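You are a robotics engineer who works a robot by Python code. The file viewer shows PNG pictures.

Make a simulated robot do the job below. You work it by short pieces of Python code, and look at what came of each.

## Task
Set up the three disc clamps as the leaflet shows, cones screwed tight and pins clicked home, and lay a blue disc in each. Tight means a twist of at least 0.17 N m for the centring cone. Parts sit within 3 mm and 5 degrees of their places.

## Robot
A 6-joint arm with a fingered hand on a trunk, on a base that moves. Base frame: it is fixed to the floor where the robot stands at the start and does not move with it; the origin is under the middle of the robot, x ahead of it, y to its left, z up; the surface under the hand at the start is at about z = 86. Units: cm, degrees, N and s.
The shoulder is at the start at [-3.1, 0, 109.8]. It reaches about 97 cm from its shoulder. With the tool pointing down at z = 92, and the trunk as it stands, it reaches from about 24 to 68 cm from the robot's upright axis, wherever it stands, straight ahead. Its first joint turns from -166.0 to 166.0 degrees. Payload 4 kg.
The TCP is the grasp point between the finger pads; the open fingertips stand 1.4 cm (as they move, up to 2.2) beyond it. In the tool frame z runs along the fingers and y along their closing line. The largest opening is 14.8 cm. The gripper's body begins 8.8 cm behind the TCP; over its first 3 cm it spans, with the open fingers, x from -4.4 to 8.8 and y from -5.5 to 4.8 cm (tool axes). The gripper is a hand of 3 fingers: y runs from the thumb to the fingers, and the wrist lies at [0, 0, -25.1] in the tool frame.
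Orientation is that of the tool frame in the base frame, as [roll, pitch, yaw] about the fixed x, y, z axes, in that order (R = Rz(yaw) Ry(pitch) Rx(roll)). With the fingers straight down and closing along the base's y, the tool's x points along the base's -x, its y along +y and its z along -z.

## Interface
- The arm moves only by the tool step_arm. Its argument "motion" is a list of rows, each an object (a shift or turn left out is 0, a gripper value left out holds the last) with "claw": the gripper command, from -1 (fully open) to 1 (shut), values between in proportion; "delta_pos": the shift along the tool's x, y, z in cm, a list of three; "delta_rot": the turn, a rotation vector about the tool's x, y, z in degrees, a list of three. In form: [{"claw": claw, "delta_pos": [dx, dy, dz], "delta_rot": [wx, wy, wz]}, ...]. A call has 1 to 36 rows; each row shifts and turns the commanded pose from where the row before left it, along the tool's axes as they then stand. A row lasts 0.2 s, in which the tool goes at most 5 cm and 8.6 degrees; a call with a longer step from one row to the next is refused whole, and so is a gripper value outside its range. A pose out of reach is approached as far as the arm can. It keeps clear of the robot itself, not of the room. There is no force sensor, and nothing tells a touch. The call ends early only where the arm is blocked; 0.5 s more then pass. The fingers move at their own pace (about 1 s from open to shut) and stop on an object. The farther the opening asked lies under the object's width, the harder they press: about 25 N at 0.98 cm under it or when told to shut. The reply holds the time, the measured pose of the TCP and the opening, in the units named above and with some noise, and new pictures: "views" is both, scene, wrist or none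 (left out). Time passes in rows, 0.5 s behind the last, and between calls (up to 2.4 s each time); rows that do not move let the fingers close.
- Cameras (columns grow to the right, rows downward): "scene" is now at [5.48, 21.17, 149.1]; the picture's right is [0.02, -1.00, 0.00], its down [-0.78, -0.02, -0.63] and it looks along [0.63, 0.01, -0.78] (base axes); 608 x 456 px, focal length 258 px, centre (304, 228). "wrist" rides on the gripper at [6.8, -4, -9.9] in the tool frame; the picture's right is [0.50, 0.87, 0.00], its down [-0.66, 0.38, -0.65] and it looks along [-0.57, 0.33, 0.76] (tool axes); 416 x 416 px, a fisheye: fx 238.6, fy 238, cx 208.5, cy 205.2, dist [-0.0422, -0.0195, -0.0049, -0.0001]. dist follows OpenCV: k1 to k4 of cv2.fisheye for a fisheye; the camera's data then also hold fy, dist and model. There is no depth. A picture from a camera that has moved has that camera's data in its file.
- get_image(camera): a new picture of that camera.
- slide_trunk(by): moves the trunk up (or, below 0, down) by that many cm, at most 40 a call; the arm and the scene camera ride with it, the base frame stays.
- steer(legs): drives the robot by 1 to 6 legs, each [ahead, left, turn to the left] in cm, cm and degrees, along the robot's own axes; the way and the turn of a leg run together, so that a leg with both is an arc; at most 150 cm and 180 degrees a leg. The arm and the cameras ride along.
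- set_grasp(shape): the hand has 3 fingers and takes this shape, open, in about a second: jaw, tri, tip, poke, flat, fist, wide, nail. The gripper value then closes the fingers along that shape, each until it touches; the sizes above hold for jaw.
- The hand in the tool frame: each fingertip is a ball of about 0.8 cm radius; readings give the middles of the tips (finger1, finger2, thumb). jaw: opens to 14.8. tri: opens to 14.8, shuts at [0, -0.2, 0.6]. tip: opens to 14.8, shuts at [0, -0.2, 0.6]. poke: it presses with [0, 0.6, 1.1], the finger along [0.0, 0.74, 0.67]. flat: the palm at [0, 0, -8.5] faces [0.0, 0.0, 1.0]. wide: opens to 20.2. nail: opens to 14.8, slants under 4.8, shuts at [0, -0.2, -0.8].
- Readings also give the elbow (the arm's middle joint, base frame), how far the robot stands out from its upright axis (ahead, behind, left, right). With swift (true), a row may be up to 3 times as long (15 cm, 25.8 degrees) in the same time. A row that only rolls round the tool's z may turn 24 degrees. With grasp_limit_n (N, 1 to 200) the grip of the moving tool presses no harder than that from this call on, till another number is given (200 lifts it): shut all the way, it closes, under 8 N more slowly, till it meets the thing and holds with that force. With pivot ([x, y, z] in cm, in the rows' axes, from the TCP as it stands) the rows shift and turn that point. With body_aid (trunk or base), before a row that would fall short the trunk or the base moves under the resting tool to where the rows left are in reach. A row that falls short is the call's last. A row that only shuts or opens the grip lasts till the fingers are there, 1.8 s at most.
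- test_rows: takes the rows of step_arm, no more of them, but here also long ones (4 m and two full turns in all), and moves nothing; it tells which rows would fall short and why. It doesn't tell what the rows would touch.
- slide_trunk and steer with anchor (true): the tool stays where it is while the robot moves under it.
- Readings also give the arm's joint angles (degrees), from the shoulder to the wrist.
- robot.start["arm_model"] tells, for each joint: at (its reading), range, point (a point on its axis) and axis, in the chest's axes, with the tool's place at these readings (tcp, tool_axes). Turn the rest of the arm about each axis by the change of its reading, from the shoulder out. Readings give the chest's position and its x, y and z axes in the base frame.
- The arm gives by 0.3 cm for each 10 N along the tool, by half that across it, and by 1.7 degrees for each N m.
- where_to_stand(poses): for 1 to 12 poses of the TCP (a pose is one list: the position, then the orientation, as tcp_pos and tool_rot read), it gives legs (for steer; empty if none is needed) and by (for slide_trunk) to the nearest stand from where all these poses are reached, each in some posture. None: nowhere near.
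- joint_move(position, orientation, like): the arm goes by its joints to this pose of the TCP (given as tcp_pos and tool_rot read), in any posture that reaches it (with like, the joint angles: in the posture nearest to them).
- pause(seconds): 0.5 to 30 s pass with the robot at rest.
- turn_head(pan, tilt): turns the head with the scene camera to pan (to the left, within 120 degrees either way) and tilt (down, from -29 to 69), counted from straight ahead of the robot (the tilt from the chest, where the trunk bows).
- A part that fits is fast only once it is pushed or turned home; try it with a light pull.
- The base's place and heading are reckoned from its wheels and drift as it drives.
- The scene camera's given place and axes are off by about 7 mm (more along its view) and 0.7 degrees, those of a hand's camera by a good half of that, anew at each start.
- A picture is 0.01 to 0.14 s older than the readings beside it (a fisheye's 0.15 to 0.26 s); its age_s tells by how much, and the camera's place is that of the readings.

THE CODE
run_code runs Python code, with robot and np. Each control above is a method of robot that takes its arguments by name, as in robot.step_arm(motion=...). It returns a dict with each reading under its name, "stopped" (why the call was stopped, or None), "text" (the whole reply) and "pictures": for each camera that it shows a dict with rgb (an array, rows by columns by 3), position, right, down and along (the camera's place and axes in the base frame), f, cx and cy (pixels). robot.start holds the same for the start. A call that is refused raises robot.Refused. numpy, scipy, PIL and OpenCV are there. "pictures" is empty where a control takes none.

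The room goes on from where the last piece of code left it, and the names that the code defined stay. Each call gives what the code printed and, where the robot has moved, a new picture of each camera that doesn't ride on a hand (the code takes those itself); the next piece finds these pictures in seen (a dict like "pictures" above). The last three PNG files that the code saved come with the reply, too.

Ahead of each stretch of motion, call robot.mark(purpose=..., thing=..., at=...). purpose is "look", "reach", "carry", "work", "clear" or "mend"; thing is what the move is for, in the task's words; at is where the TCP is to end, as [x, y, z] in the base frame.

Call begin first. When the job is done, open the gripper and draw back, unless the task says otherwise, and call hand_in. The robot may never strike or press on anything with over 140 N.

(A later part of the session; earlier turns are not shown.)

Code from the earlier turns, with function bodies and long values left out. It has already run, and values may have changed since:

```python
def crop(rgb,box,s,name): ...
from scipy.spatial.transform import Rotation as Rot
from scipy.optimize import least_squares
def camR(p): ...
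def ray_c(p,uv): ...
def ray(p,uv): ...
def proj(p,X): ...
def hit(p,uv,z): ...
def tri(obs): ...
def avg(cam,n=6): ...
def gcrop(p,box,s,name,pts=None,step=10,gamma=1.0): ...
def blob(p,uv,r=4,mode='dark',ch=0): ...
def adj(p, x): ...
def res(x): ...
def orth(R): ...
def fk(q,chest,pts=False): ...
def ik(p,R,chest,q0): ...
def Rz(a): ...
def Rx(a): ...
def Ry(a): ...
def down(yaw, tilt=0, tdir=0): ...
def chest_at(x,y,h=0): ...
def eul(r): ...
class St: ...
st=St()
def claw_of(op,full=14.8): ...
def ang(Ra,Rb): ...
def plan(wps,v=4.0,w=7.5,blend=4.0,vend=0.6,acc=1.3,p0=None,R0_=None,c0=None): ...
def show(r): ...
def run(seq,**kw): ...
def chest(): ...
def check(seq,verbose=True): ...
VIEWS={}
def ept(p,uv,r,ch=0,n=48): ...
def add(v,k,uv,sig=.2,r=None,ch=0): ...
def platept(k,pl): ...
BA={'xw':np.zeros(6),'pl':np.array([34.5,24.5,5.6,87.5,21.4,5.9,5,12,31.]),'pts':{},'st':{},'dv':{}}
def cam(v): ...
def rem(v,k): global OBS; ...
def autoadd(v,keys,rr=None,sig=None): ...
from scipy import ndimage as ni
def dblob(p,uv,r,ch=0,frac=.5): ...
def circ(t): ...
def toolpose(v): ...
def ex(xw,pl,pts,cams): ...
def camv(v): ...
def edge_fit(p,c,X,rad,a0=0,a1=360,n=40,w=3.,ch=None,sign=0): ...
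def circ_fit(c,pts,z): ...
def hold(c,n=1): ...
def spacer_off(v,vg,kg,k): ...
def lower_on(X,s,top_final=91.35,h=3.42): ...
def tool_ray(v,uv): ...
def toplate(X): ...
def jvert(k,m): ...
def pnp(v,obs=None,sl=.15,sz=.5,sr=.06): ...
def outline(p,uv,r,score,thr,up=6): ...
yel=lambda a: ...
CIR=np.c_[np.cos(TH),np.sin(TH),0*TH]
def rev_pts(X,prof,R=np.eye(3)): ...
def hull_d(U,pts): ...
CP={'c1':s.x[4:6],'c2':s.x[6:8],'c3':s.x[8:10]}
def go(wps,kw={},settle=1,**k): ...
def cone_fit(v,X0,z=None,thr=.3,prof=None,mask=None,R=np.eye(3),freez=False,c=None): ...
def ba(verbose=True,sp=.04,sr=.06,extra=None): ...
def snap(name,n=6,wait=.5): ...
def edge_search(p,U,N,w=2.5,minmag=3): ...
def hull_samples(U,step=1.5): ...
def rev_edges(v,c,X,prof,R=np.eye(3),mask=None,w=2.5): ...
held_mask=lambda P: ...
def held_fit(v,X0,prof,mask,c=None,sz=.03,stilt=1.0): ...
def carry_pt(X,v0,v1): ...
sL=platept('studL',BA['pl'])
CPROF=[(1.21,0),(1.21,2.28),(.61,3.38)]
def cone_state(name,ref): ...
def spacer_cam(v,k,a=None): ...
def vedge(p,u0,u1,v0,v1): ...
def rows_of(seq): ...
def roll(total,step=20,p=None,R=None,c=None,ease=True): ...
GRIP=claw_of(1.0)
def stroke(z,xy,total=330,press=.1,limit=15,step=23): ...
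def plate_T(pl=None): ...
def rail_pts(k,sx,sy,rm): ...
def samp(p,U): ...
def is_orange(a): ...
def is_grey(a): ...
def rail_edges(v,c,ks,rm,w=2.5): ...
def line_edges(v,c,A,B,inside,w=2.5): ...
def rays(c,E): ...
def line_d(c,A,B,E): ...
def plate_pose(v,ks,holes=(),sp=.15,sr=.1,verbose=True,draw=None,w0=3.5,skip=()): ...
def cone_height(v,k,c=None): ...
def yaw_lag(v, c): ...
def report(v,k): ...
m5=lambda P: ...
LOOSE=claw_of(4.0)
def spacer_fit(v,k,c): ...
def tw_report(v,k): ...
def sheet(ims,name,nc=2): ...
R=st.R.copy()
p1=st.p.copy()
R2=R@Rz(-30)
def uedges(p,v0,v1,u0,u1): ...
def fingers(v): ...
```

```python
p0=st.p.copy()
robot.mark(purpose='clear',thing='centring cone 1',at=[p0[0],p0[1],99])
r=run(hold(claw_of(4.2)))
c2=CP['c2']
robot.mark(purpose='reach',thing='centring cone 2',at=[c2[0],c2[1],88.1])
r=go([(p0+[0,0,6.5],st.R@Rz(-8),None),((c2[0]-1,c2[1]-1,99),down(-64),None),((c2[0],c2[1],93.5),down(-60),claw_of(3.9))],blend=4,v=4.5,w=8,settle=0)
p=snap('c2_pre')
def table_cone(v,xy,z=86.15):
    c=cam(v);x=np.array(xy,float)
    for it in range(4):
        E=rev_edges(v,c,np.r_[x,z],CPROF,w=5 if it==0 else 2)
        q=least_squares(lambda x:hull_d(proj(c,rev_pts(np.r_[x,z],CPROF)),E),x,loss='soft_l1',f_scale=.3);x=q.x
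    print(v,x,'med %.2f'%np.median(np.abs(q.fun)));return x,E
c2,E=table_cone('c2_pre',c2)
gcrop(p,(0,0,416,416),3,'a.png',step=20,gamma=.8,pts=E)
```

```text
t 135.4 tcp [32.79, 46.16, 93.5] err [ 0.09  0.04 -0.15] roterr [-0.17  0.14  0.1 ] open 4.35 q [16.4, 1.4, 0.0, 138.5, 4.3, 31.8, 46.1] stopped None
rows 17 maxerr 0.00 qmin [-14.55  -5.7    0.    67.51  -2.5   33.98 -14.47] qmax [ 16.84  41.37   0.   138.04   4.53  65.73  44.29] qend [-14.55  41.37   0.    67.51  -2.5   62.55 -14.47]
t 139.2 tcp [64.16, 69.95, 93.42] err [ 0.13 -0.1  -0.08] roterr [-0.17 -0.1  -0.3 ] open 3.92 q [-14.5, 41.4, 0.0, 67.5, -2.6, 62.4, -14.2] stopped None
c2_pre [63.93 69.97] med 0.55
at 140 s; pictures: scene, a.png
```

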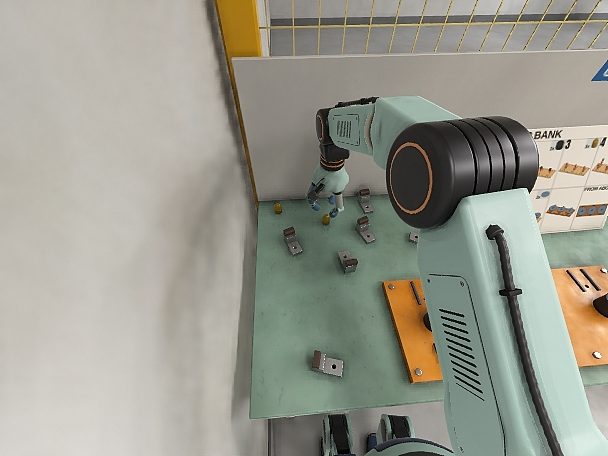

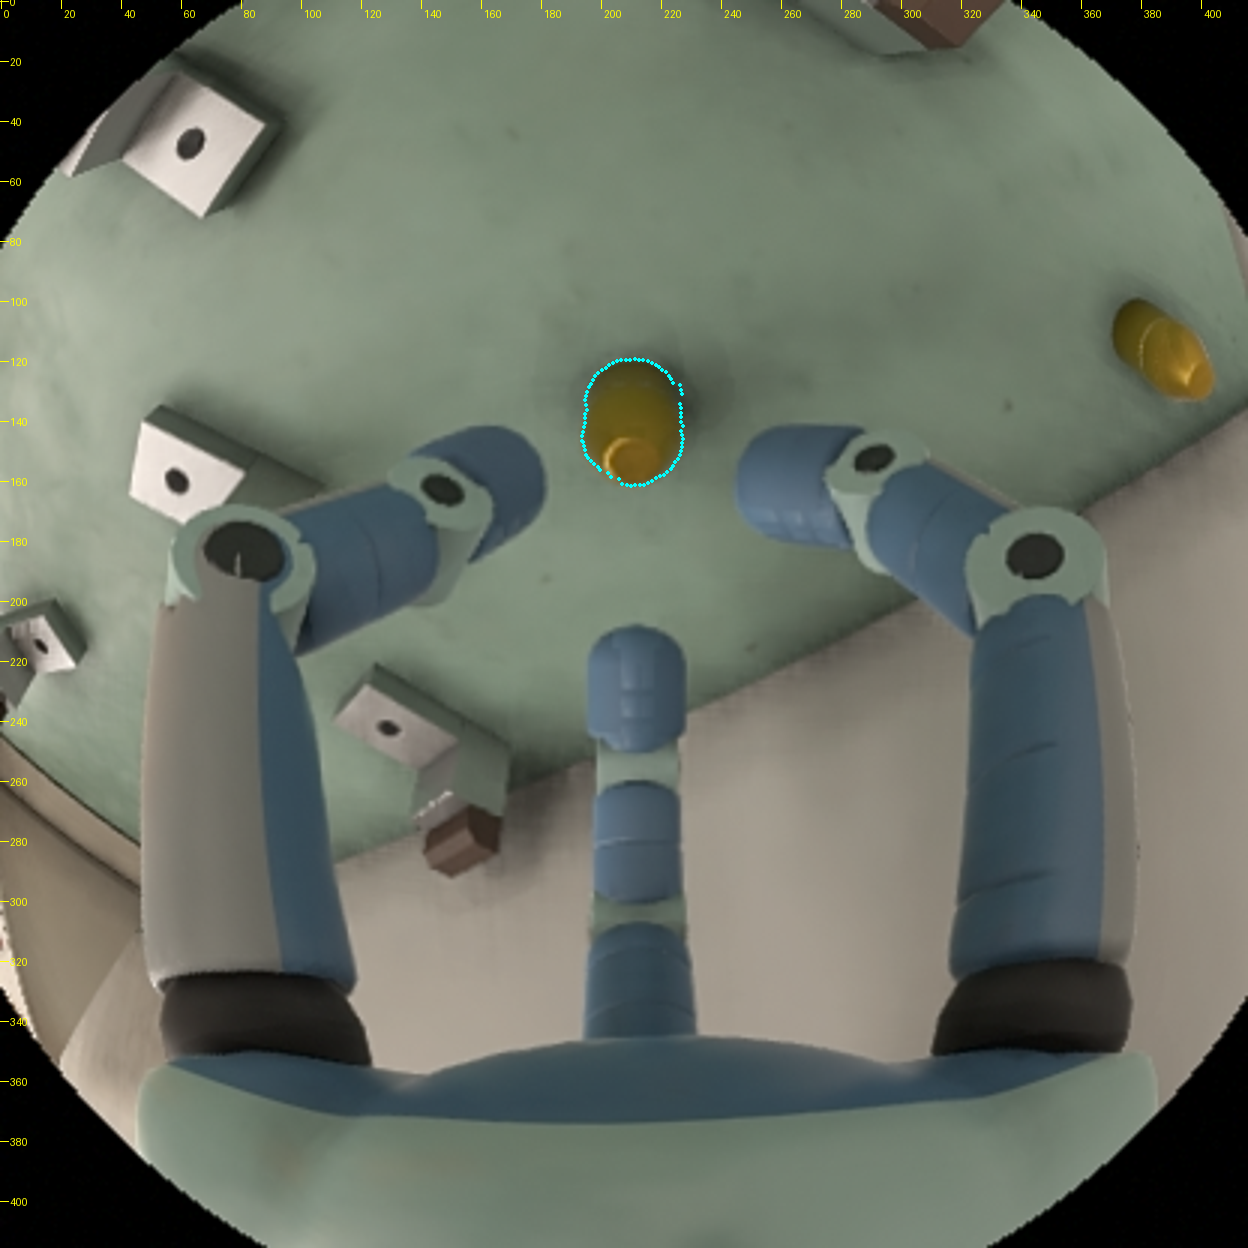

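```python
seq=plan([((c2[0]-.05,c2[1]+.05,88.15),None,claw_of(3.4))],v=2.2)
seq.append((seq[-1][0],seq[-1][1],GRIP))
r=run(seq,grasp_limit_n=12);print(r['fingertips'])
p=snap('c2_grasp',wait=0);fingers('c2_grasp')
assert 1.7<r['opening']<2.7
sM=platept('studM',BA['pl'])
robot.mark(purpose='carry',thing='centring cone 2',at=[sM[0],sM[1],93.9])
r=go([((st.p[0]-.5,st.p[1]-.5,98),down(-52),None),((sM[0]+1,sM[1]+1,100),down(24),None),((sM[0],sM[1],97.6),down(24),None)],blend=7,v=4.5,w=8,settle=0)
p=snap('Mc_hi');fingers('Mc_hi')
def cone_off(v,k,zrel=-11.8):
    c=plate_pose(v,k,draw='a.png');s=platept('stud'+k,BA['pl'])
    X0=np.r_[s[:2],c['position'][2]+zrel]
    x,E=held_fit(v,X0,CPROF,held_mask,c=c,sz=.05,stilt=.7);print('off',x[:3]-s,'cam in cmd',VIEWS[v]['cmd'][1].T@(c['position']-VIEWS[v]['cmd'][0]))
    gcrop(VIEWS[v],(160,85,265,230),7,'b.png',gamma=.8,pts=np.vstack([E,proj(c,s+CIR[::3]*.42)]));return x[:3],s,c
print('zrel grasp',86.15-cam('c2_grasp')['position'][2],86.15-cam('c1_grasp')['position'][2],92.508-104.18)
X,s,c=cone_off('Mc_hi','M',-11.72)
```

```text
t 141.9 tcp [63.84, 69.83, 87.97] err [-0.04 -0.19 -0.18] roterr [-0.12 -0.19 -0.3 ] open 2.41 q [-14.2, 45.0, 0.0, 70.0, -2.7, 56.3, -14.1] stopped None
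[[1.49, 0.89, 0.45], [-1.52, 0.94, 0.38], [-0.14, -1.63, 0.38]]
c2_grasp thumb [165.48 171.1 ] f1 [273.27 158.62] f2 u 212.35 capdist 107.8 cone u 215.13
rows 18 maxerr 0.00 qmin [ -14.37    9.73    0.     69.32   -2.6    46.39 -163.95] qmax [ 44.36  43.99   0.   114.43   8.56  63.38 -15.39] qend [  44.36   13.13    0.    114.43    8.56   46.39 -163.95]
t 146.0 tcp [34.61, 25.41, 97.56] err [-0.12  0.12 -0.04] roterr [-0.22  0.01 -0.3 ] open 2.4 q [44.4, 12.8, 0.0, 114.9, 8.5, 46.2, -163.8] stopped None
Mc_hi thumb [166.08 171.82] f1 [272.6  159.75] f2 u 212.34 capdist 106.5 cone u 214.14
zrel grasp -11.738050722761727 -11.816289233479182 -11.672000000000011
plate_pose Mc_hi [-0.21  0.09 -0.22 -0.04 -0.28 -0.18] n 192 95 med 0.17 []
held Mc_hi [34.61 25.63 95.42  7.67  2.08] rms px 0.92 42
off [-0.13  0.34  2.6 ] cam in cmd [ 6.61 -3.63 -9.72]
at 146 s; pictures: scene, a.png, b.png
```

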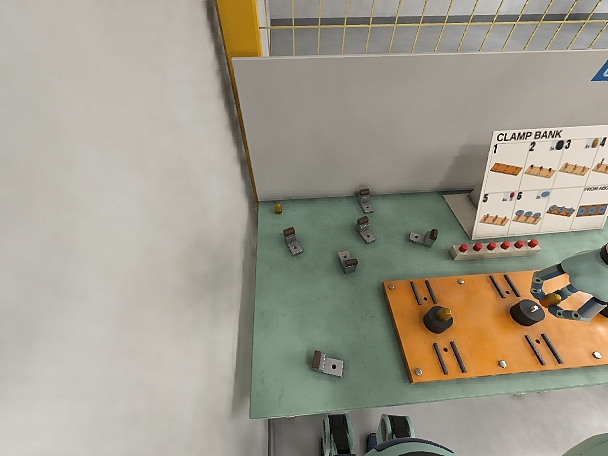

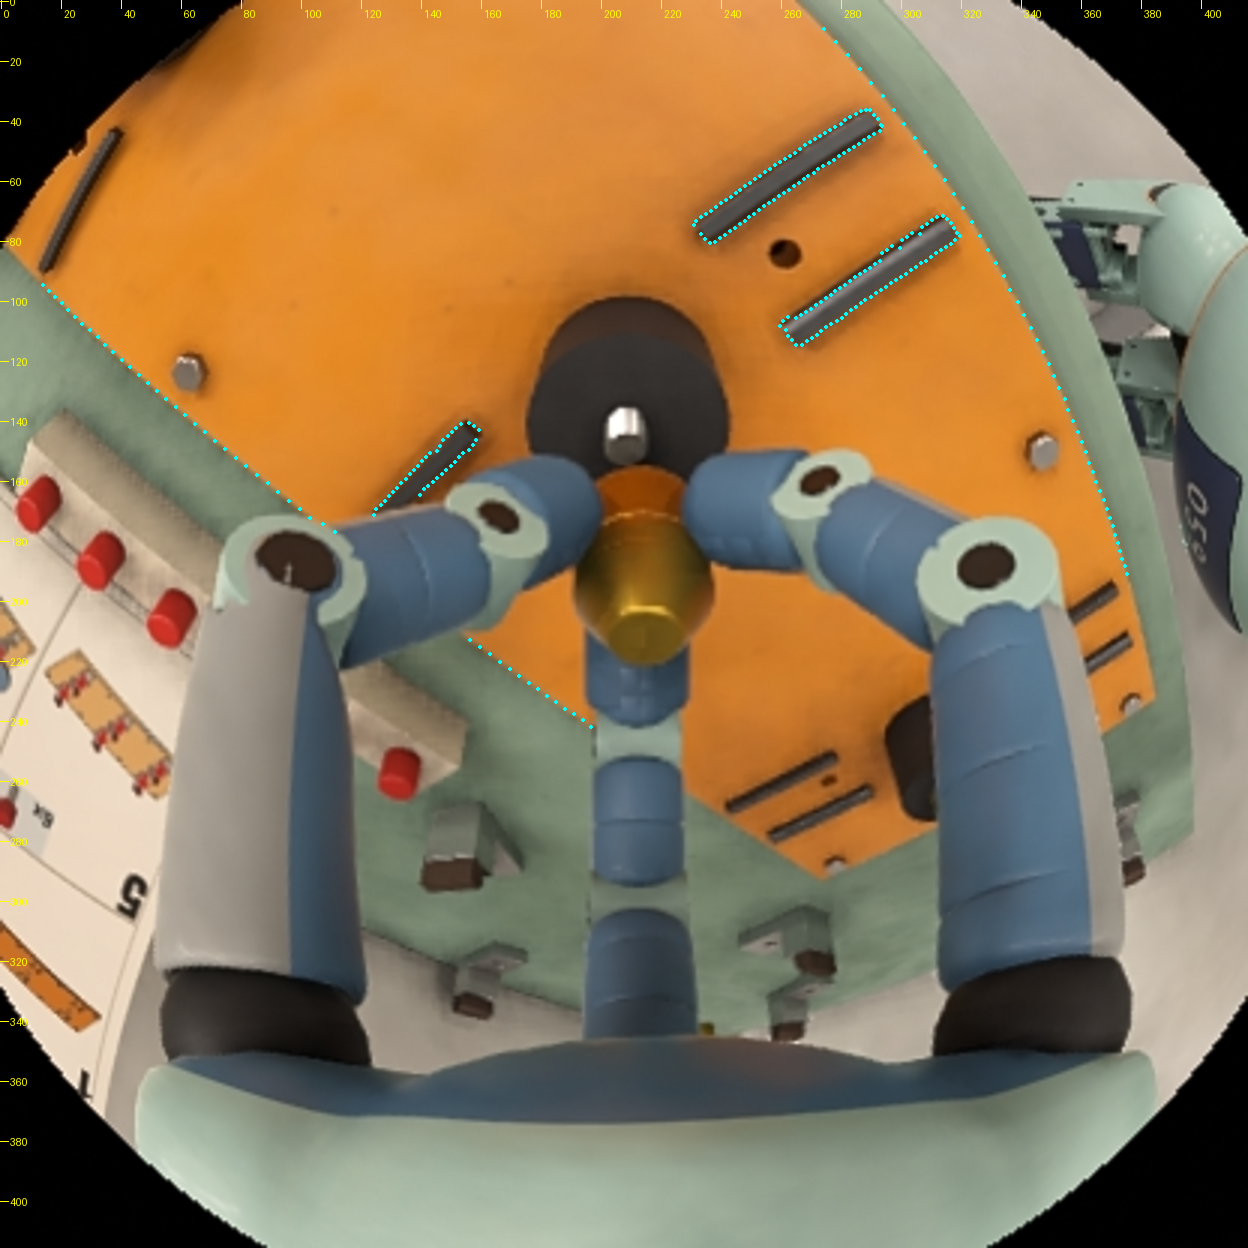

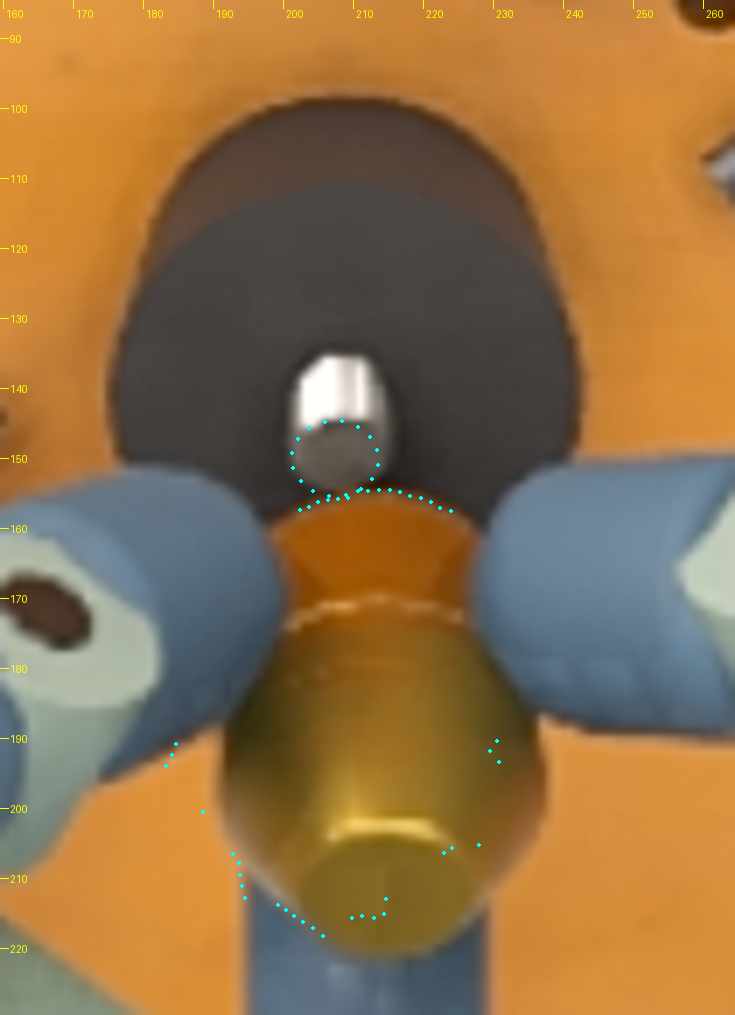

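```python
cc=camv('Lc_hi2');CONE_C=camR(cc).T@(np.array([32.64,46.38,95.62])-cc['position'])
def cone_off(v,k,zrel=-11.72):
    c=plate_pose(v,k,draw='a.png');s=platept('stud'+k,BA['pl'])
    X0=c['position']+camR(c)@CONE_C;d=X0-c['position'];X0=c['position']+d*zrel/d[2]
    x,E=held_fit(v,X0,CPROF,held_mask,c=c,sz=.03,stilt=.7);print('off',x[:3]-s,'cam in cmd',VIEWS[v]['cmd'][1].T@(c['position']-VIEWS[v]['cmd'][0]))
    gcrop(VIEWS[v],(160,85,265,230),7,'b.png',gamma=.8,pts=np.vstack([E,proj(c,s+CIR[::3]*.42)]));return x[:3],s,c
_=cone_off('Lc_hi2','L',-11.72)
X,s,c=cone_off('Mc_hi','M',-11.72)
import os;os.remove('a.png')
# where the hand's axis is, from the first cone's screwing views (cone on the stud axis)
for v in ('Lc_on3','Lc_t1','Lc_t2','Lc_t3','Lc_t4','Lw0'):
    cc=plate_pose(v,'L',verbose=False);print(v,camR(cc).T@(np.r_[sL[:2],cc['position'][2]-11.72]-cc['position']))
print(camR(c).T@(X-c['position']))
```

```text
plate_pose Lc_hi2 [-0.01 -0.01 -0.09 -0.04 -0.01 -0.03] n 246 120 med 0.21 []
held Lc_hi2 [32.6  46.34 95.63 -0.86  0.36] rms px 0.39 74
off [-0.11  0.14  2.81] cam in cmd [ 6.43 -3.86 -9.73]
plate_pose Mc_hi [-0.21  0.09 -0.22 -0.04 -0.28 -0.18] n 192 95 med 0.17 []
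held Mc_hi [34.47 25.55 95.62 -1.1   0.16] rms px 0.44 73
off [-0.27  0.26  2.8 ] cam in cmd [ 6.61 -3.63 -9.72]
Lc_on3 [ 0.22 -1.98 13.78]
Lc_t1 [ 0.21 -1.96 13.81]
Lc_t2 [ 0.19 -2.   13.79]
Lc_t3 [ 0.22 -2.01 13.8 ]
Lc_t4 [ 0.26 -1.97 13.81]
Lw0 [ 0.21 -1.97 13.78]
[ 0.28 -1.9  13.82]
at 146 s; pictures: b.png
```

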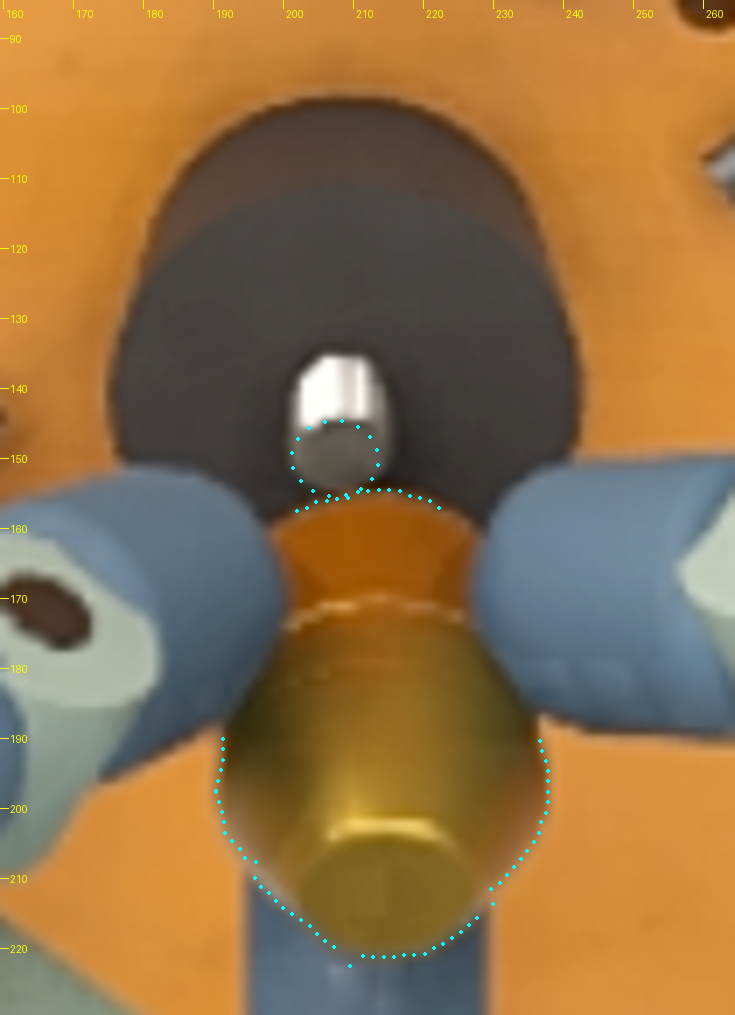

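```python
p0=st.p+[.24,-.23,0]
r=run([(p0-[0,0,z],st.R,st.claw) for z in (.7,1.7,2.4)])
p=snap('Mc_lo');X,s,c=cone_off('Mc_lo','M');os.remove('a.png')
d=(s-X)[:2]
if np.linalg.norm(d)<.2:
    p0=st.p+np.r_[d*.8,0];gap=X[2]-s[2]
    r=run([(p0-[0,0,z],st.R,st.claw) for z in (gap*.5,gap,gap+.3,gap+.55,gap+.8)])
    p=snap('Mc_on');report('Mc_on','M');show(st.r);gcrop(p,(150,110,275,240),7,'a.png',gamma=.8)
```

```text
t 147.4 tcp [35.0, 25.24, 95.1] err [ 0.03  0.18 -0.1 ] roterr [-0.26  0.1  -0.3 ] open 2.4 q [44.0, 15.7, 0.0, 115.3, 8.9, 42.9, -164.0] stopped None
plate_pose Mc_lo [-0.08  0.19 -0.12 -0.01 -0.42 -0.06] n 209 91 med 0.19 []
held Mc_lo [34.79 25.3  93.21 -0.96  0.2 ] rms px 0.55 74
off [0.05 0.01 0.39] cam in cmd [ 6.6  -3.7  -9.75]
t 149.2 tcp [34.7, 25.21, 93.96] err [-0.23  0.15 -0.05] roterr [-0.26  0.1  -0.3 ] open 2.42 q [43.9, 16.9, 0.0, 115.9, 9.2, 41.1, -164.3] stopped None
Mc_on cone bottom z 92.142 cam [ 30.37  19.04 103.78] given [ 30.48  18.98 103.8 ] yaw corr -0.20
   yaw lag -0.39 caps [166.7  172.13] [272.45 159.16]
t 149.7 tcp [34.7, 25.2, 93.96] err [-0.23  0.14 -0.05] roterr [-0.26  0.1  -0.3 ] open 2.42 q [43.9, 16.9, 0.0, 115.9, 9.2, 41.2, -164.3] stopped None
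at 150 s; pictures: scene, b.png, a.png
```

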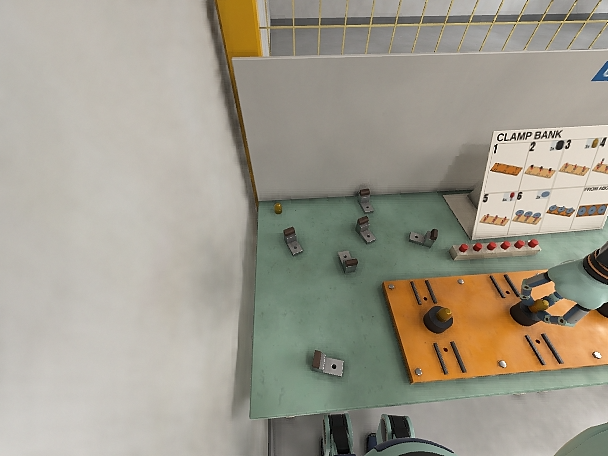

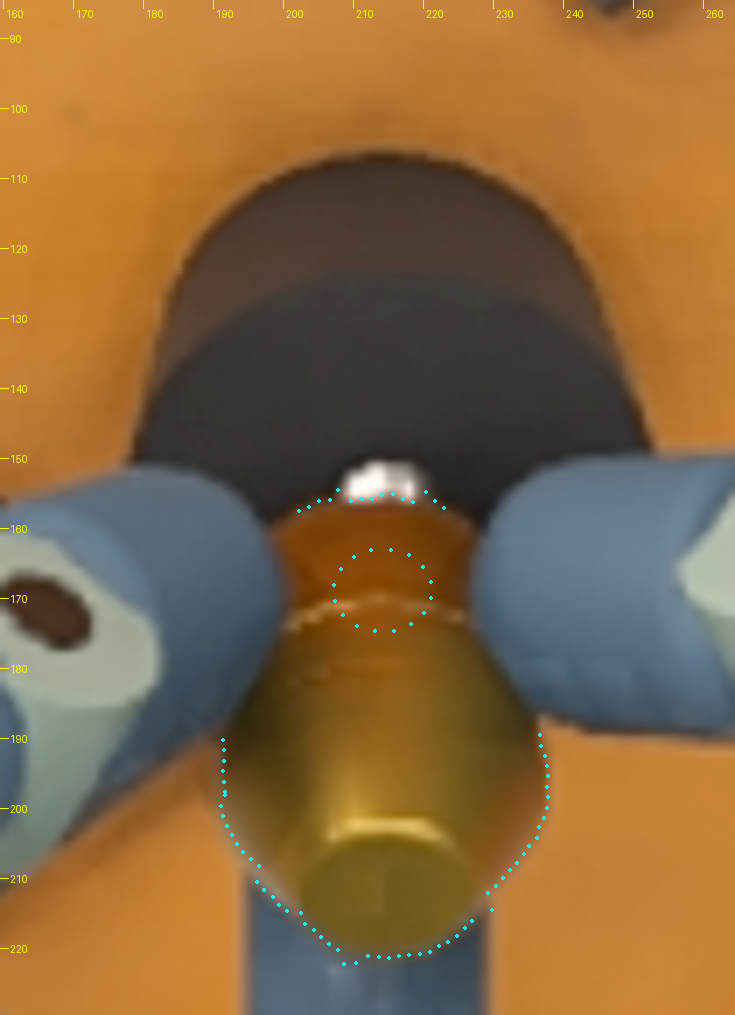

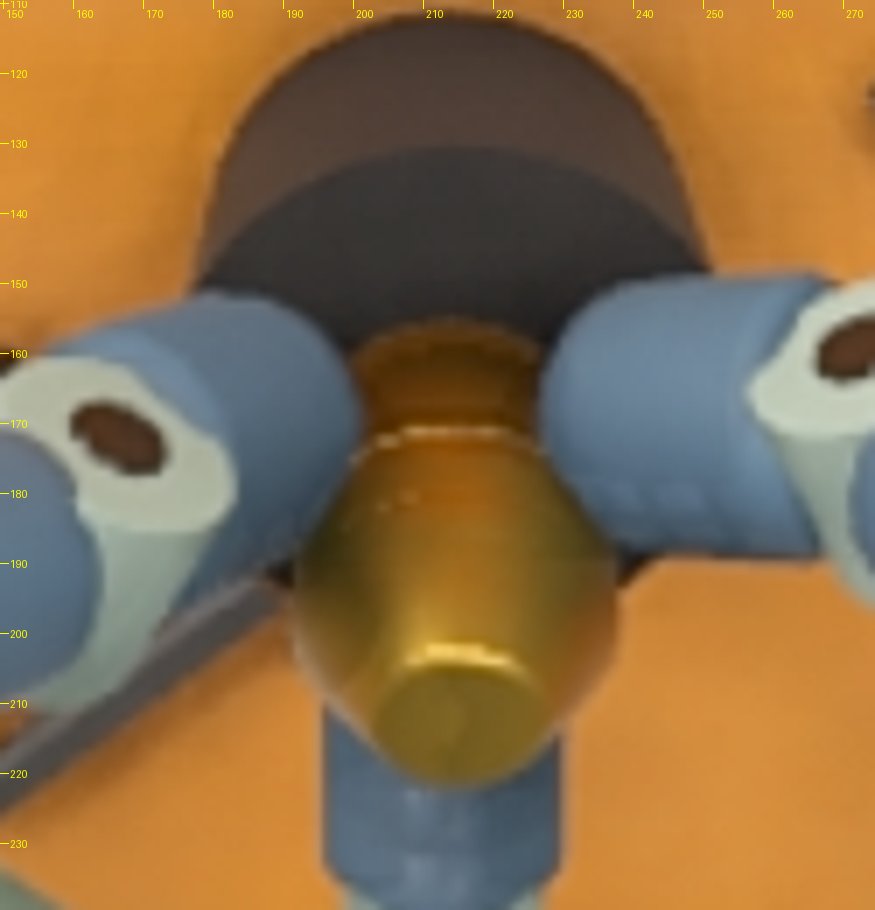

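```python
AXIS_C=np.array([.21,-1.98,13.79])
def axis_off(v,k,c=None):
    c=c or plate_pose(v,k,verbose=False,sr=.2);o=(c['position']+camR(c)@AXIS_C-platept('stud'+k,BA['pl']))[:2];print('hand axis off',o*10,'mm');return o
def report(v,k):
    c=plate_pose(v,k,verbose=False,sr=.3,sp=.2);z=cone_height(v,k,c);print('   yaw lag %.2f'%yaw_lag(v,c));fingers(v);o=axis_off(v,k,c);return z,o
report('Mc_on','M')
robot.mark(purpose='work',thing='centring cone 2',at=[34.73,25.29,93.4])
p1=st.p-[0,0,.12]
r=run([(p1,st.R,st.claw)]+roll(329,23,p=p1))
p=snap('Mc_t1');z,o=report('Mc_t1','M');show(st.r)
LOOSE=claw_of(3.6)
xyM=st.p[:2]-o*.8
r=stroke(93.85,xyM,press=.12,limit=12)
p=snap('Mc_t2');z,o=report('Mc_t2','M');show(st.r)
_=spacer_fit('Mc_t2','M',plate_pose('Mc_t2','M',verbose=False,sr=.3,sp=.2))
gcrop(p,(150,110,275,240),7,'a.png',gamma=.8)
```

```text
Mc_on cone bottom z 92.141 cam [ 30.36  19.04 103.77] given [ 30.48  18.98 103.8 ] yaw corr -0.20
   yaw lag -0.39
Mc_on thumb [166.66 172.1 ] f1 [272.47 159.12] f2 u 213.03 capdist 105.8 cone u 215.18
hand axis off [-0.33 -0.99] mm
t 153.5 tcp [34.7, 25.17, 93.81] err [-0.23  0.11 -0.08] roterr [-0.  -0.  -0.4] open 2.38 q [44.0, 17.0, 0.0, 115.9, 9.5, 40.9, 164.5] stopped None
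Mc_t1 cone bottom z 92.103 cam [ 34.24  17.69 103.68] given [ 34.23  17.59 103.69] yaw corr -0.03
   yaw lag -0.51
Mc_t1 thumb [166.75 172.15] f1 [271.76 161.34] f2 u 212.03 capdist 105.0 cone u 213.61
hand axis off [ 0.28 -1.14] mm
t 154.0 tcp [34.7, 25.18, 93.8] err [-0.23  0.12 -0.09] roterr [-0.  -0.  -0.4] open 2.39 q [44.0, 17.0, 0.0, 115.9, 9.5, 40.9, 164.5] stopped None
t 159.7 tcp [34.8, 25.21, 93.77] err [-0.11  0.06 -0.08] roterr [ 0.23  0.22 -0.1 ] open 2.22 q [43.9, 17.3, 0.0, 115.8, 9.4, 41.1, -165.6] stopped None
t 163.4 tcp [34.8, 25.28, 93.52] err [-0.11  0.13 -0.21] roterr [ 0.3  -0.09 -0.3 ] open 2.23 q [44.1, 17.3, 0.0, 116.1, 10.0, 40.7, 163.9] stopped None
Mc_t2 cone bottom z 91.967 cam [ 34.27  17.7  103.36] given [ 34.32  17.66 103.36] yaw corr -0.10
   yaw lag -0.23
Mc_t2 thumb [166.32 171.81] f1 [271.24 160.07] f2 u 211.79 capdist 104.9 cone u 213.82
hand axis off [ 0.34 -0.44] mm
t 163.9 tcp [34.8, 25.28, 93.51] err [-0.11  0.13 -0.22] roterr [ 0.22 -0.03 -0.1 ] open 2.23 q [44.1, 17.3, 0.0, 116.1, 10.0, 40.7, 163.8] stopped None
Mc_t2 spacer [34.68 25.39 91.6 ] rel stud [-0.05  0.1 ] 0.1474790202347549
at 164 s; pictures: scene, a.png
```

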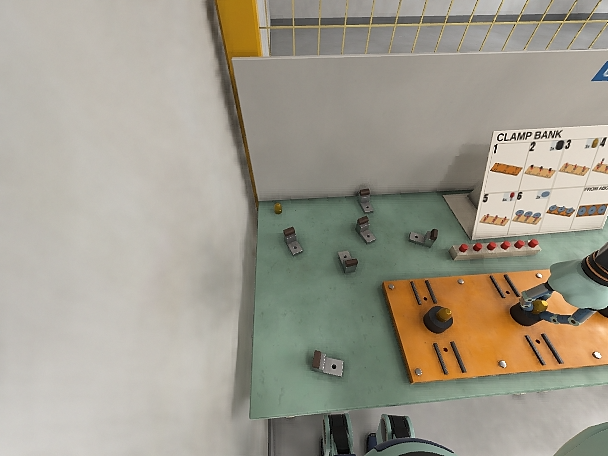

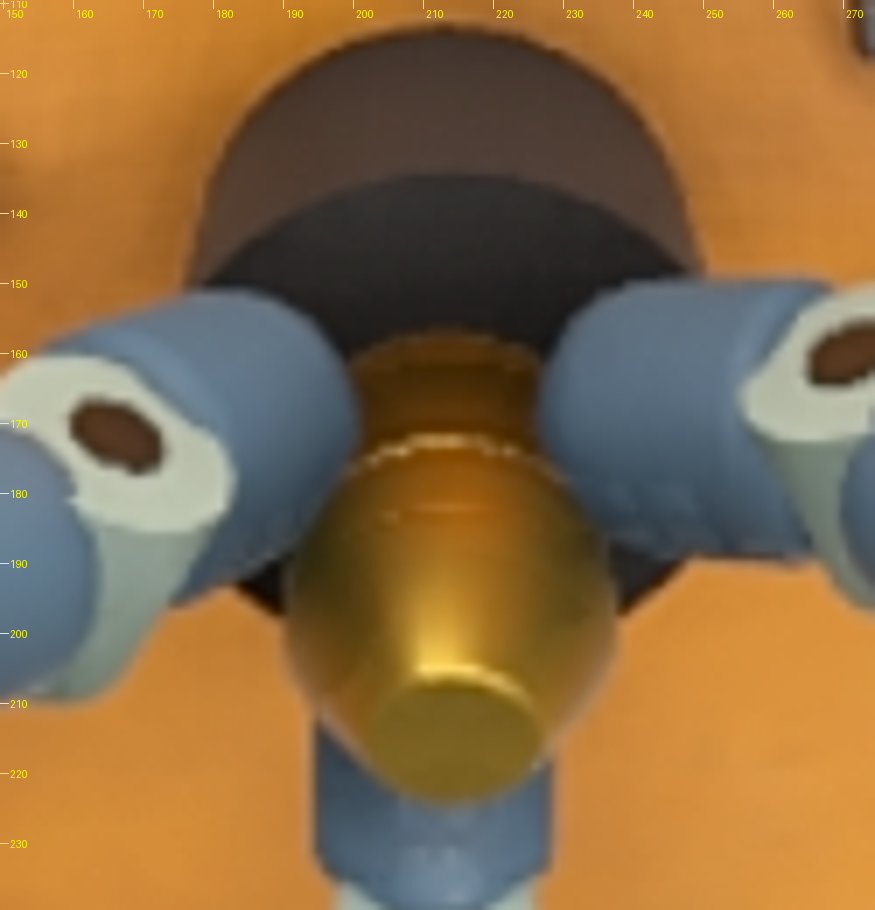

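```python
xyM=st.p[:2]-o*.7
r=stroke(93.8,xyM,press=.12,limit=12)
p=snap('Mc_t3');z,o=report('Mc_t3','M')
if z>91.78:
    r=stroke(93.68,xyM,press=.12,limit=12)
    p=snap('Mc_t4');z,o=report('Mc_t4','M')
gcrop(p,(150,110,275,240),7,'a.png',gamma=.8)
```

```text
t 169.5 tcp [34.82, 25.26, 93.58] err [-0.07  0.08 -0.22] roterr [ 0.23  0.22 -0.4 ] open 2.45 q [43.9, 17.3, 0.0, 115.9, 9.5, 41.0, -165.4] stopped None
t 173.4 tcp [34.8, 25.25, 93.58] err [-0.09  0.07 -0.1 ] roterr [-0.25 -0.19 -0.4 ] open 2.31 q [43.8, 17.2, 0.0, 116.3, 9.5, 40.3, 164.6] stopped None
Mc_t3 cone bottom z 91.835 cam [ 34.28  17.8  103.33] given [ 34.29  17.76 103.37] yaw corr -0.15
   yaw lag -0.25
Mc_t3 thumb [164.51 171.2 ] f1 [272.81 159.91] f2 u 211.77 capdist 108.3 cone u 213.30
hand axis off [0.25 0.06] mm
t 179.2 tcp [34.89, 25.32, 93.5] err [ 0.    0.14 -0.18] roterr [ 0.05  0.13 -0.3 ] open 1.8 q [43.9, 17.3, 0.0, 116.0, 9.4, 40.8, -165.4] stopped None
t 183.0 tcp [34.83, 25.12, 93.25] err [-0.06 -0.06 -0.31] roterr [-0.03 -0.22 -0.3 ] open 1.82 q [43.9, 17.3, 0.0, 116.3, 9.7, 40.2, 164.3] stopped None
Mc_t4 cone bottom z 91.677 cam [ 34.27  17.72 103.26] given [ 34.27  17.78 103.3 ] yaw corr -0.01
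   yaw lag -0.30
Mc_t4 thumb [168.13 171.45] f1 [270.28 160.13] f2 u 211.72 capdist 102.1 cone u 213.98
hand axis off [ 0.35 -0.81] mm
at 184 s; pictures: scene, a.png
```

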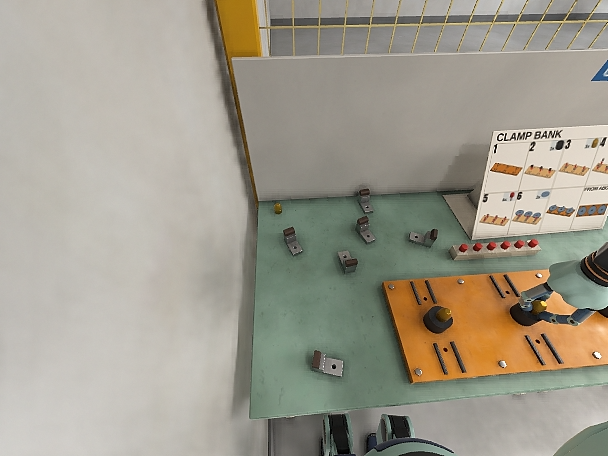

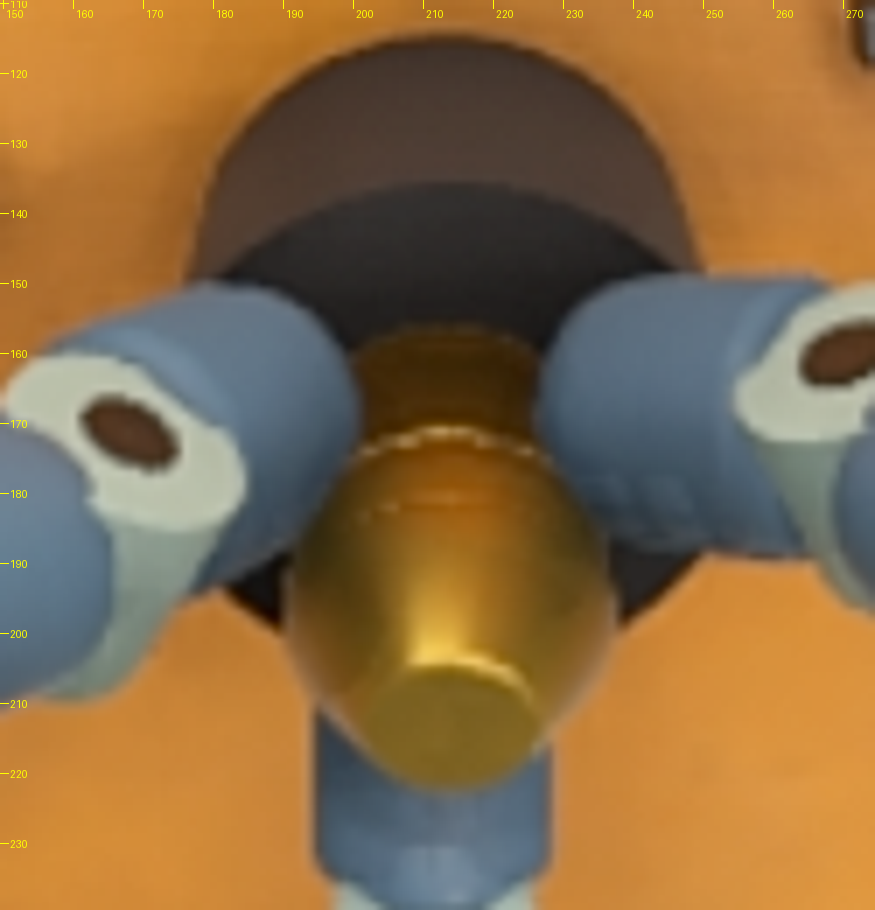

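```python
xyM=st.p[:2]-o*.5
p1=np.r_[xyM,93.62];R=st.R.copy();G2=claw_of(1.85)
seq=[(st.p.copy(),R,LOOSE),(p1,R,LOOSE)]+roll(-329,23.5,p=p1,R=R,c=LOOSE);R=seq[-1][1]
seq+=[(p1,R,G2)]
r=run(seq,grasp_limit_n=200)
r=run([(p1-[0,0,.05],R,G2)]+roll(70,18,p=p1-[0,0,.05]))
p=snap('Mw0');z,o=report('Mw0','M');show(st.r)
gcrop(p,(140,130,290,270),5,'a.png',gamma=.8,step=20);
```

```text
t 189.6 tcp [34.8, 25.16, 93.27] err [-0.07 -0.06 -0.35] roterr [ 0.   0.  -0.2] open 2.19 q [43.9, 17.4, 0.0, 116.1, 9.5, 40.6, -164.5] stopped None
t 191.2 tcp [34.77, 25.32, 93.47] err [-0.1  0.1 -0.1] roterr [ 0.  -0.  -0.3] open 2.23 q [43.9, 17.3, 0.0, 116.4, 9.4, 40.3, -94.5] stopped None
Mw0 cone bottom z 91.614 cam [ 27.35  27.14 103.25] given [ 27.32  27.14 103.21] yaw corr -0.00
   yaw lag -0.22
Mw0 thumb [165.94 171.17] f1 [270.92 158.87] f2 u 212.97 capdist 105.0 cone u 213.71
hand axis off [-0.8  -0.22] mm
t 191.7 tcp [34.76, 25.34, 93.47] err [-0.11  0.12 -0.1 ] roterr [ 0.    0.14 -0.2 ] open 2.23 q [43.9, 17.3, 0.0, 116.4, 9.5, 40.3, -94.6] stopped None
at 192 s; pictures: scene, a.png
```

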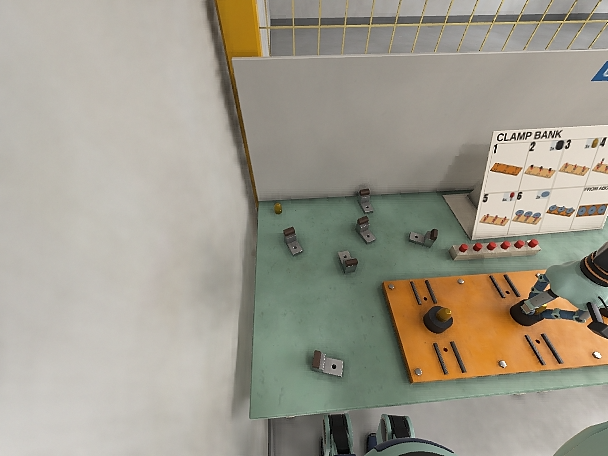

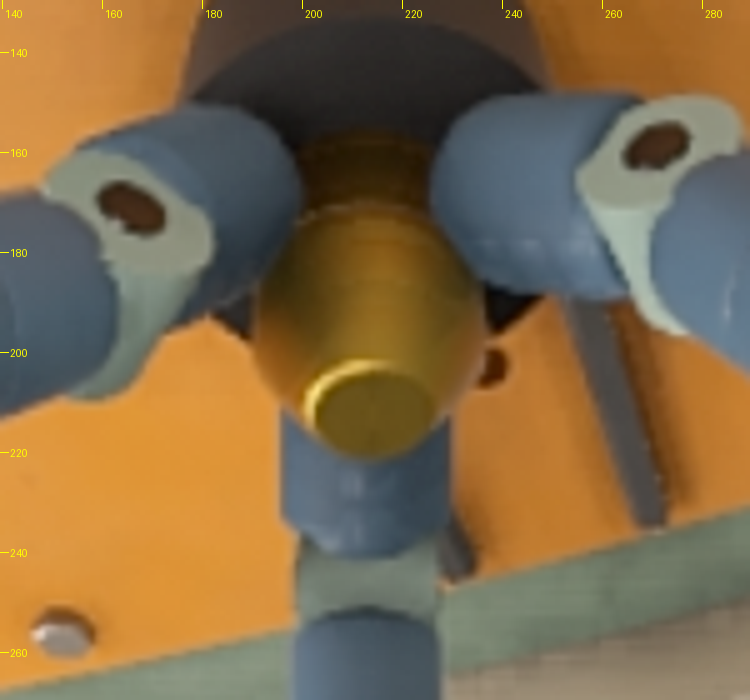

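```python
def fingers(v,verbose=True):
    p=VIEWS[v];g=p['rgb'].astype(float).mean(2);gs=ni.gaussian_filter(g,3)
    def cap(u0,u1,v0,v1):
        i=np.unravel_index(np.argmin((gs-ni.gaussian_filter(g,7))[v0:v1,u0:u1]),(v1-v0,u1-u0));return dblob(p,(u0+i[1],v0+i[0]),10,ch=1)
    a=cap(158,176,164,180);b=cap(258,280,150,168);f2=(uedges(p,262,285,186,208)+uedges(p,262,285,216,240))/2
    if verbose: print(v,'thumb',a,'f1',b,'f2 u %.2f'%f2,'capdist %.1f'%(b[0]-a[0]))
    return a,b,f2
def twist_state(v,k):
    c=plate_pose(v,k,verbose=False,sr=.3,sp=.3);p=VIEWS[v];lag=yaw_lag(v,c);a,b,f2=fingers(v,False)
    e=np.degrees(Rot.from_matrix(p['R']@p['cmd'][1].T).as_rotvec())[2]
    o=(c['position']+camR(c)@AXIS_C-platept('stud'+k,BA['pl']))[:2]
    print(v,'q7',st.r['joint angles'][6],'lag pic %.2f read %.2f'%(lag,e),'thumb',a,'f1',b,'f2 %.1f'%f2,'axis mm',o*10,'open',st.r['opening']);return lag,e,b[1],f2
def quiet(seq,**kw):
    import io,contextlib
    with contextlib.redirect_stdout(io.StringIO()): return run(seq,**kw)
def tighten(k,tag,base,n=8,goal=.5):
    step=14
    for i in range(n):
        quiet(roll(step,7,ease=False));v='%s%d'%(tag,i);snap(v);lag,e,f1,f2=twist_state(v,k)
        if lag-base>goal or f1<154.8 or abs(f2-212)>4.2: break
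        step=7 if (lag-base>.15 or f1<158) else 14
    gcrop(VIEWS[v],(140,130,290,270),5,'a.png',gamma=.8,step=20)
tighten('M','Mx',-.27)
```

```text
Mx0 q7 -80.5 lag pic -0.29 read -0.10 thumb [165.97 171.18] f1 [271.15 160.15] f2 211.9 axis mm [-0.98  0.24] open 2.2
Mx1 q7 -66.7 lag pic -0.02 read 0.10 thumb [165.84 171.33] f1 [270.8  159.36] f2 212.4 axis mm [-0.87  0.04] open 2.25
Mx2 q7 -59.6 lag pic -0.02 read -0.10 thumb [165.8  171.32] f1 [270.79 159.34] f2 212.4 axis mm [-0.88  0.1 ] open 2.25
Mx3 q7 -52.7 lag pic 0.08 read -0.10 thumb [165.82 171.33] f1 [271.02 160.  ] f2 211.9 axis mm [-0.66  0.43] open 2.25
Mx4 q7 -45.7 lag pic -0.07 read 0.10 thumb [165.77 171.3 ] f1 [271.21 159.84] f2 211.9 axis mm [-1.1  -0.36] open 2.25
Mx5 q7 -38.6 lag pic -0.17 read -0.10 thumb [165.58 171.13] f1 [270.41 158.66] f2 212.2 axis mm [-0.61 -0.24] open 2.25
Mx6 q7 -24.8 lag pic 0.01 read 0.10 thumb [165.64 171.15] f1 [270.69 159.21] f2 212.1 axis mm [-0.28  0.08] open 2.25
Mx7 q7 -17.7 lag pic -0.22 read -0.10 thumb [165.66 171.15] f1 [270.46 158.76] f2 212.4 axis mm [-0.25  0.07] open 2.25
at 201 s; pictures: scene, a.png
```

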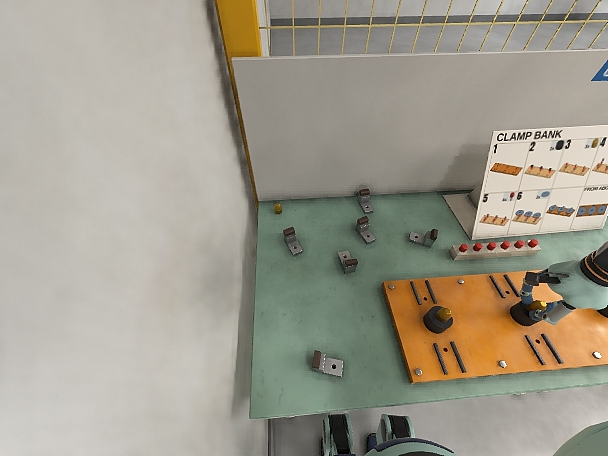

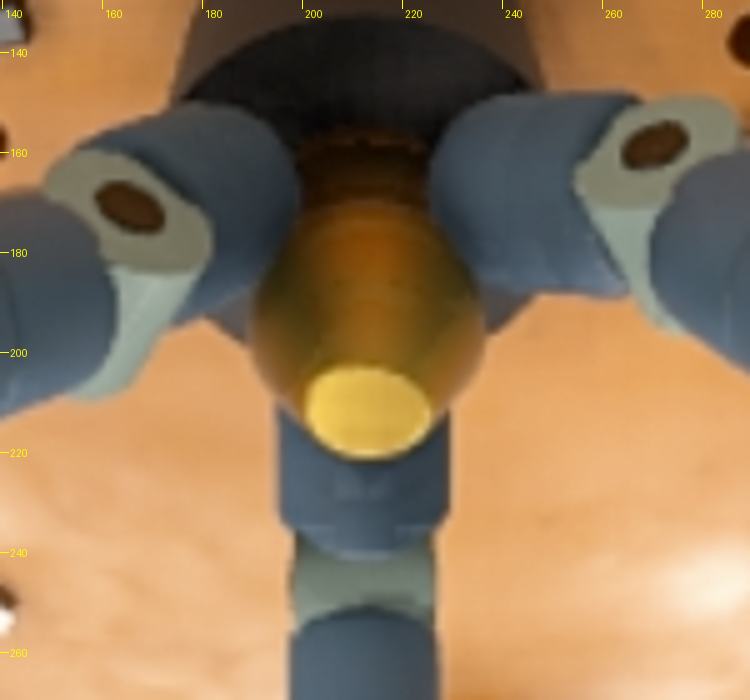

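```python
for v in ('Mw0','Mx1','Mx4','Mx7'): cone_height(v,'M',plate_pose(v,'M',verbose=False,sr=.15,sp=.3))
def tighten(k,tag,base,n=8,goal=.55,step=20):
    for i in range(n):
        if st.r['joint angles'][6]+step>169: print('end of travel');break
        quiet(roll(step,10,ease=False));v='%s%d'%(tag,i);snap(v);lag,e,f1,f2=twist_state(v,k)
        if (lag-base+e+.15)/2>goal or f1<155.3 or abs(f2-212)>4.2: break
        if f1<158.2: step=7
    gcrop(VIEWS[v],(140,130,290,270),5,'a.png',gamma=.8,step=20)
tighten('M','My',-.25,n=6)
```

```text
Mw0 cone bottom z 91.623 cam [ 27.36  27.13 103.26] given [ 27.32  27.14 103.21] yaw corr -0.01
Mx1 cone bottom z 91.609 cam [ 29.07  30.36 103.26] given [ 29.13  30.43 103.42] yaw corr 0.04
Mx4 cone bottom z 91.635 cam [ 31.22  31.98 103.23] given [ 31.24  32.01 103.38] yaw corr -0.07
Mx7 cone bottom z 91.627 cam [ 34.88  32.78 103.26] given [ 34.81  32.89 103.35] yaw corr -0.03
My0 q7 2.6 lag pic -0.17 read -0.00 thumb [165.46 171.24] f1 [270.03 157.62] f2 213.7 axis mm [-0.01  0.01] open 2.24
My1 q7 8.5 lag pic -0.02 read 0.20 thumb [165.59 171.37] f1 [270.38 157.36] f2 208.6 axis mm [-0.33  0.36] open 2.25
My2 q7 16.1 lag pic -0.19 read 0.10 thumb [166.05 171.47] f1 [272.78 162.35] f2 210.8 axis mm [0.24 0.56] open 2.24
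My3 q7 23.1 lag pic -0.29 read -0.10 thumb [165.67 170.85] f1 [272.32 159.99] f2 212.7 axis mm [-0.13 -0.12] open 2.22
My4 q7 30.0 lag pic -0.06 read 0.10 thumb [165.38 171.08] f1 [270.87 159.01] f2 213.8 axis mm [0.52 0.17] open 2.25
My5 q7 37.2 lag pic -0.09 read -0.00 thumb [165.19 171.14] f1 [269.42 158.29] f2 214.3 axis mm [0.95 0.34] open 2.28
at 208 s; pictures: scene, a.png
```

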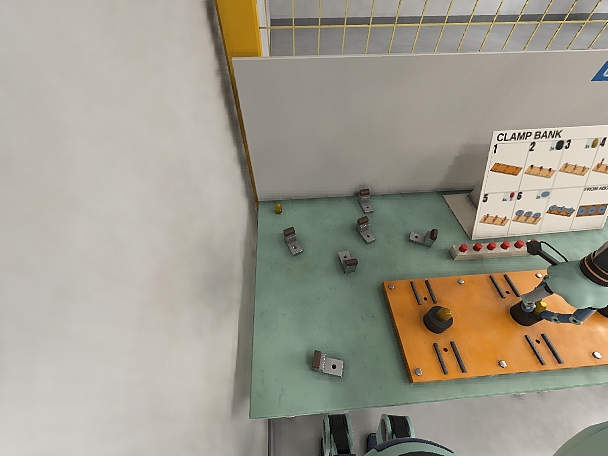

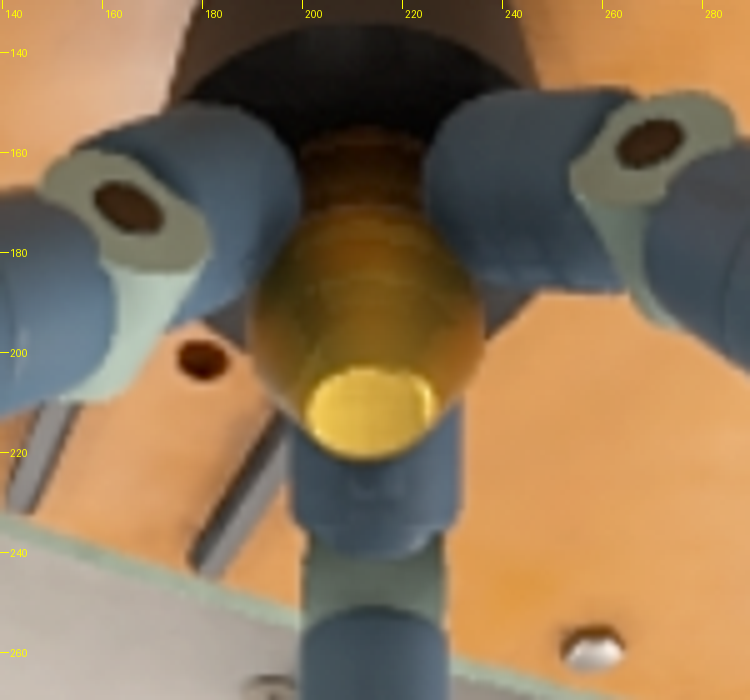

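```python
quiet(hold(claw_of(1.5)))
snap('Mz');twist_state('Mz','M')
for i in range(7):
    quiet(roll(5,5,ease=False));v='Mz%d'%i;snap(v);lag,e,f1,f2=twist_state(v,'M')
    if lag>.3 or f1<153.5 or abs(f2-212)>6: break
gcrop(VIEWS[v],(140,130,290,270),5,'a.png',gamma=.8,step=20);
```

```text
Mz q7 37.1 lag pic -0.02 read 0.10 thumb [166.12 171.86] f1 [269.09 159.06] f2 213.6 axis mm [1.21 0.41] open 2.3
Mz0 q7 41.8 lag pic 0.25 read 0.40 thumb [165.87 171.75] f1 [268.72 159.17] f2 213.0 axis mm [1.37 0.42] open 2.3
Mz1 q7 46.7 lag pic 0.44 read 0.50 thumb [165.95 171.74] f1 [267.51 159.15] f2 212.7 axis mm [1.85 0.14] open 2.3
at 212 s; pictures: scene, a.png
```

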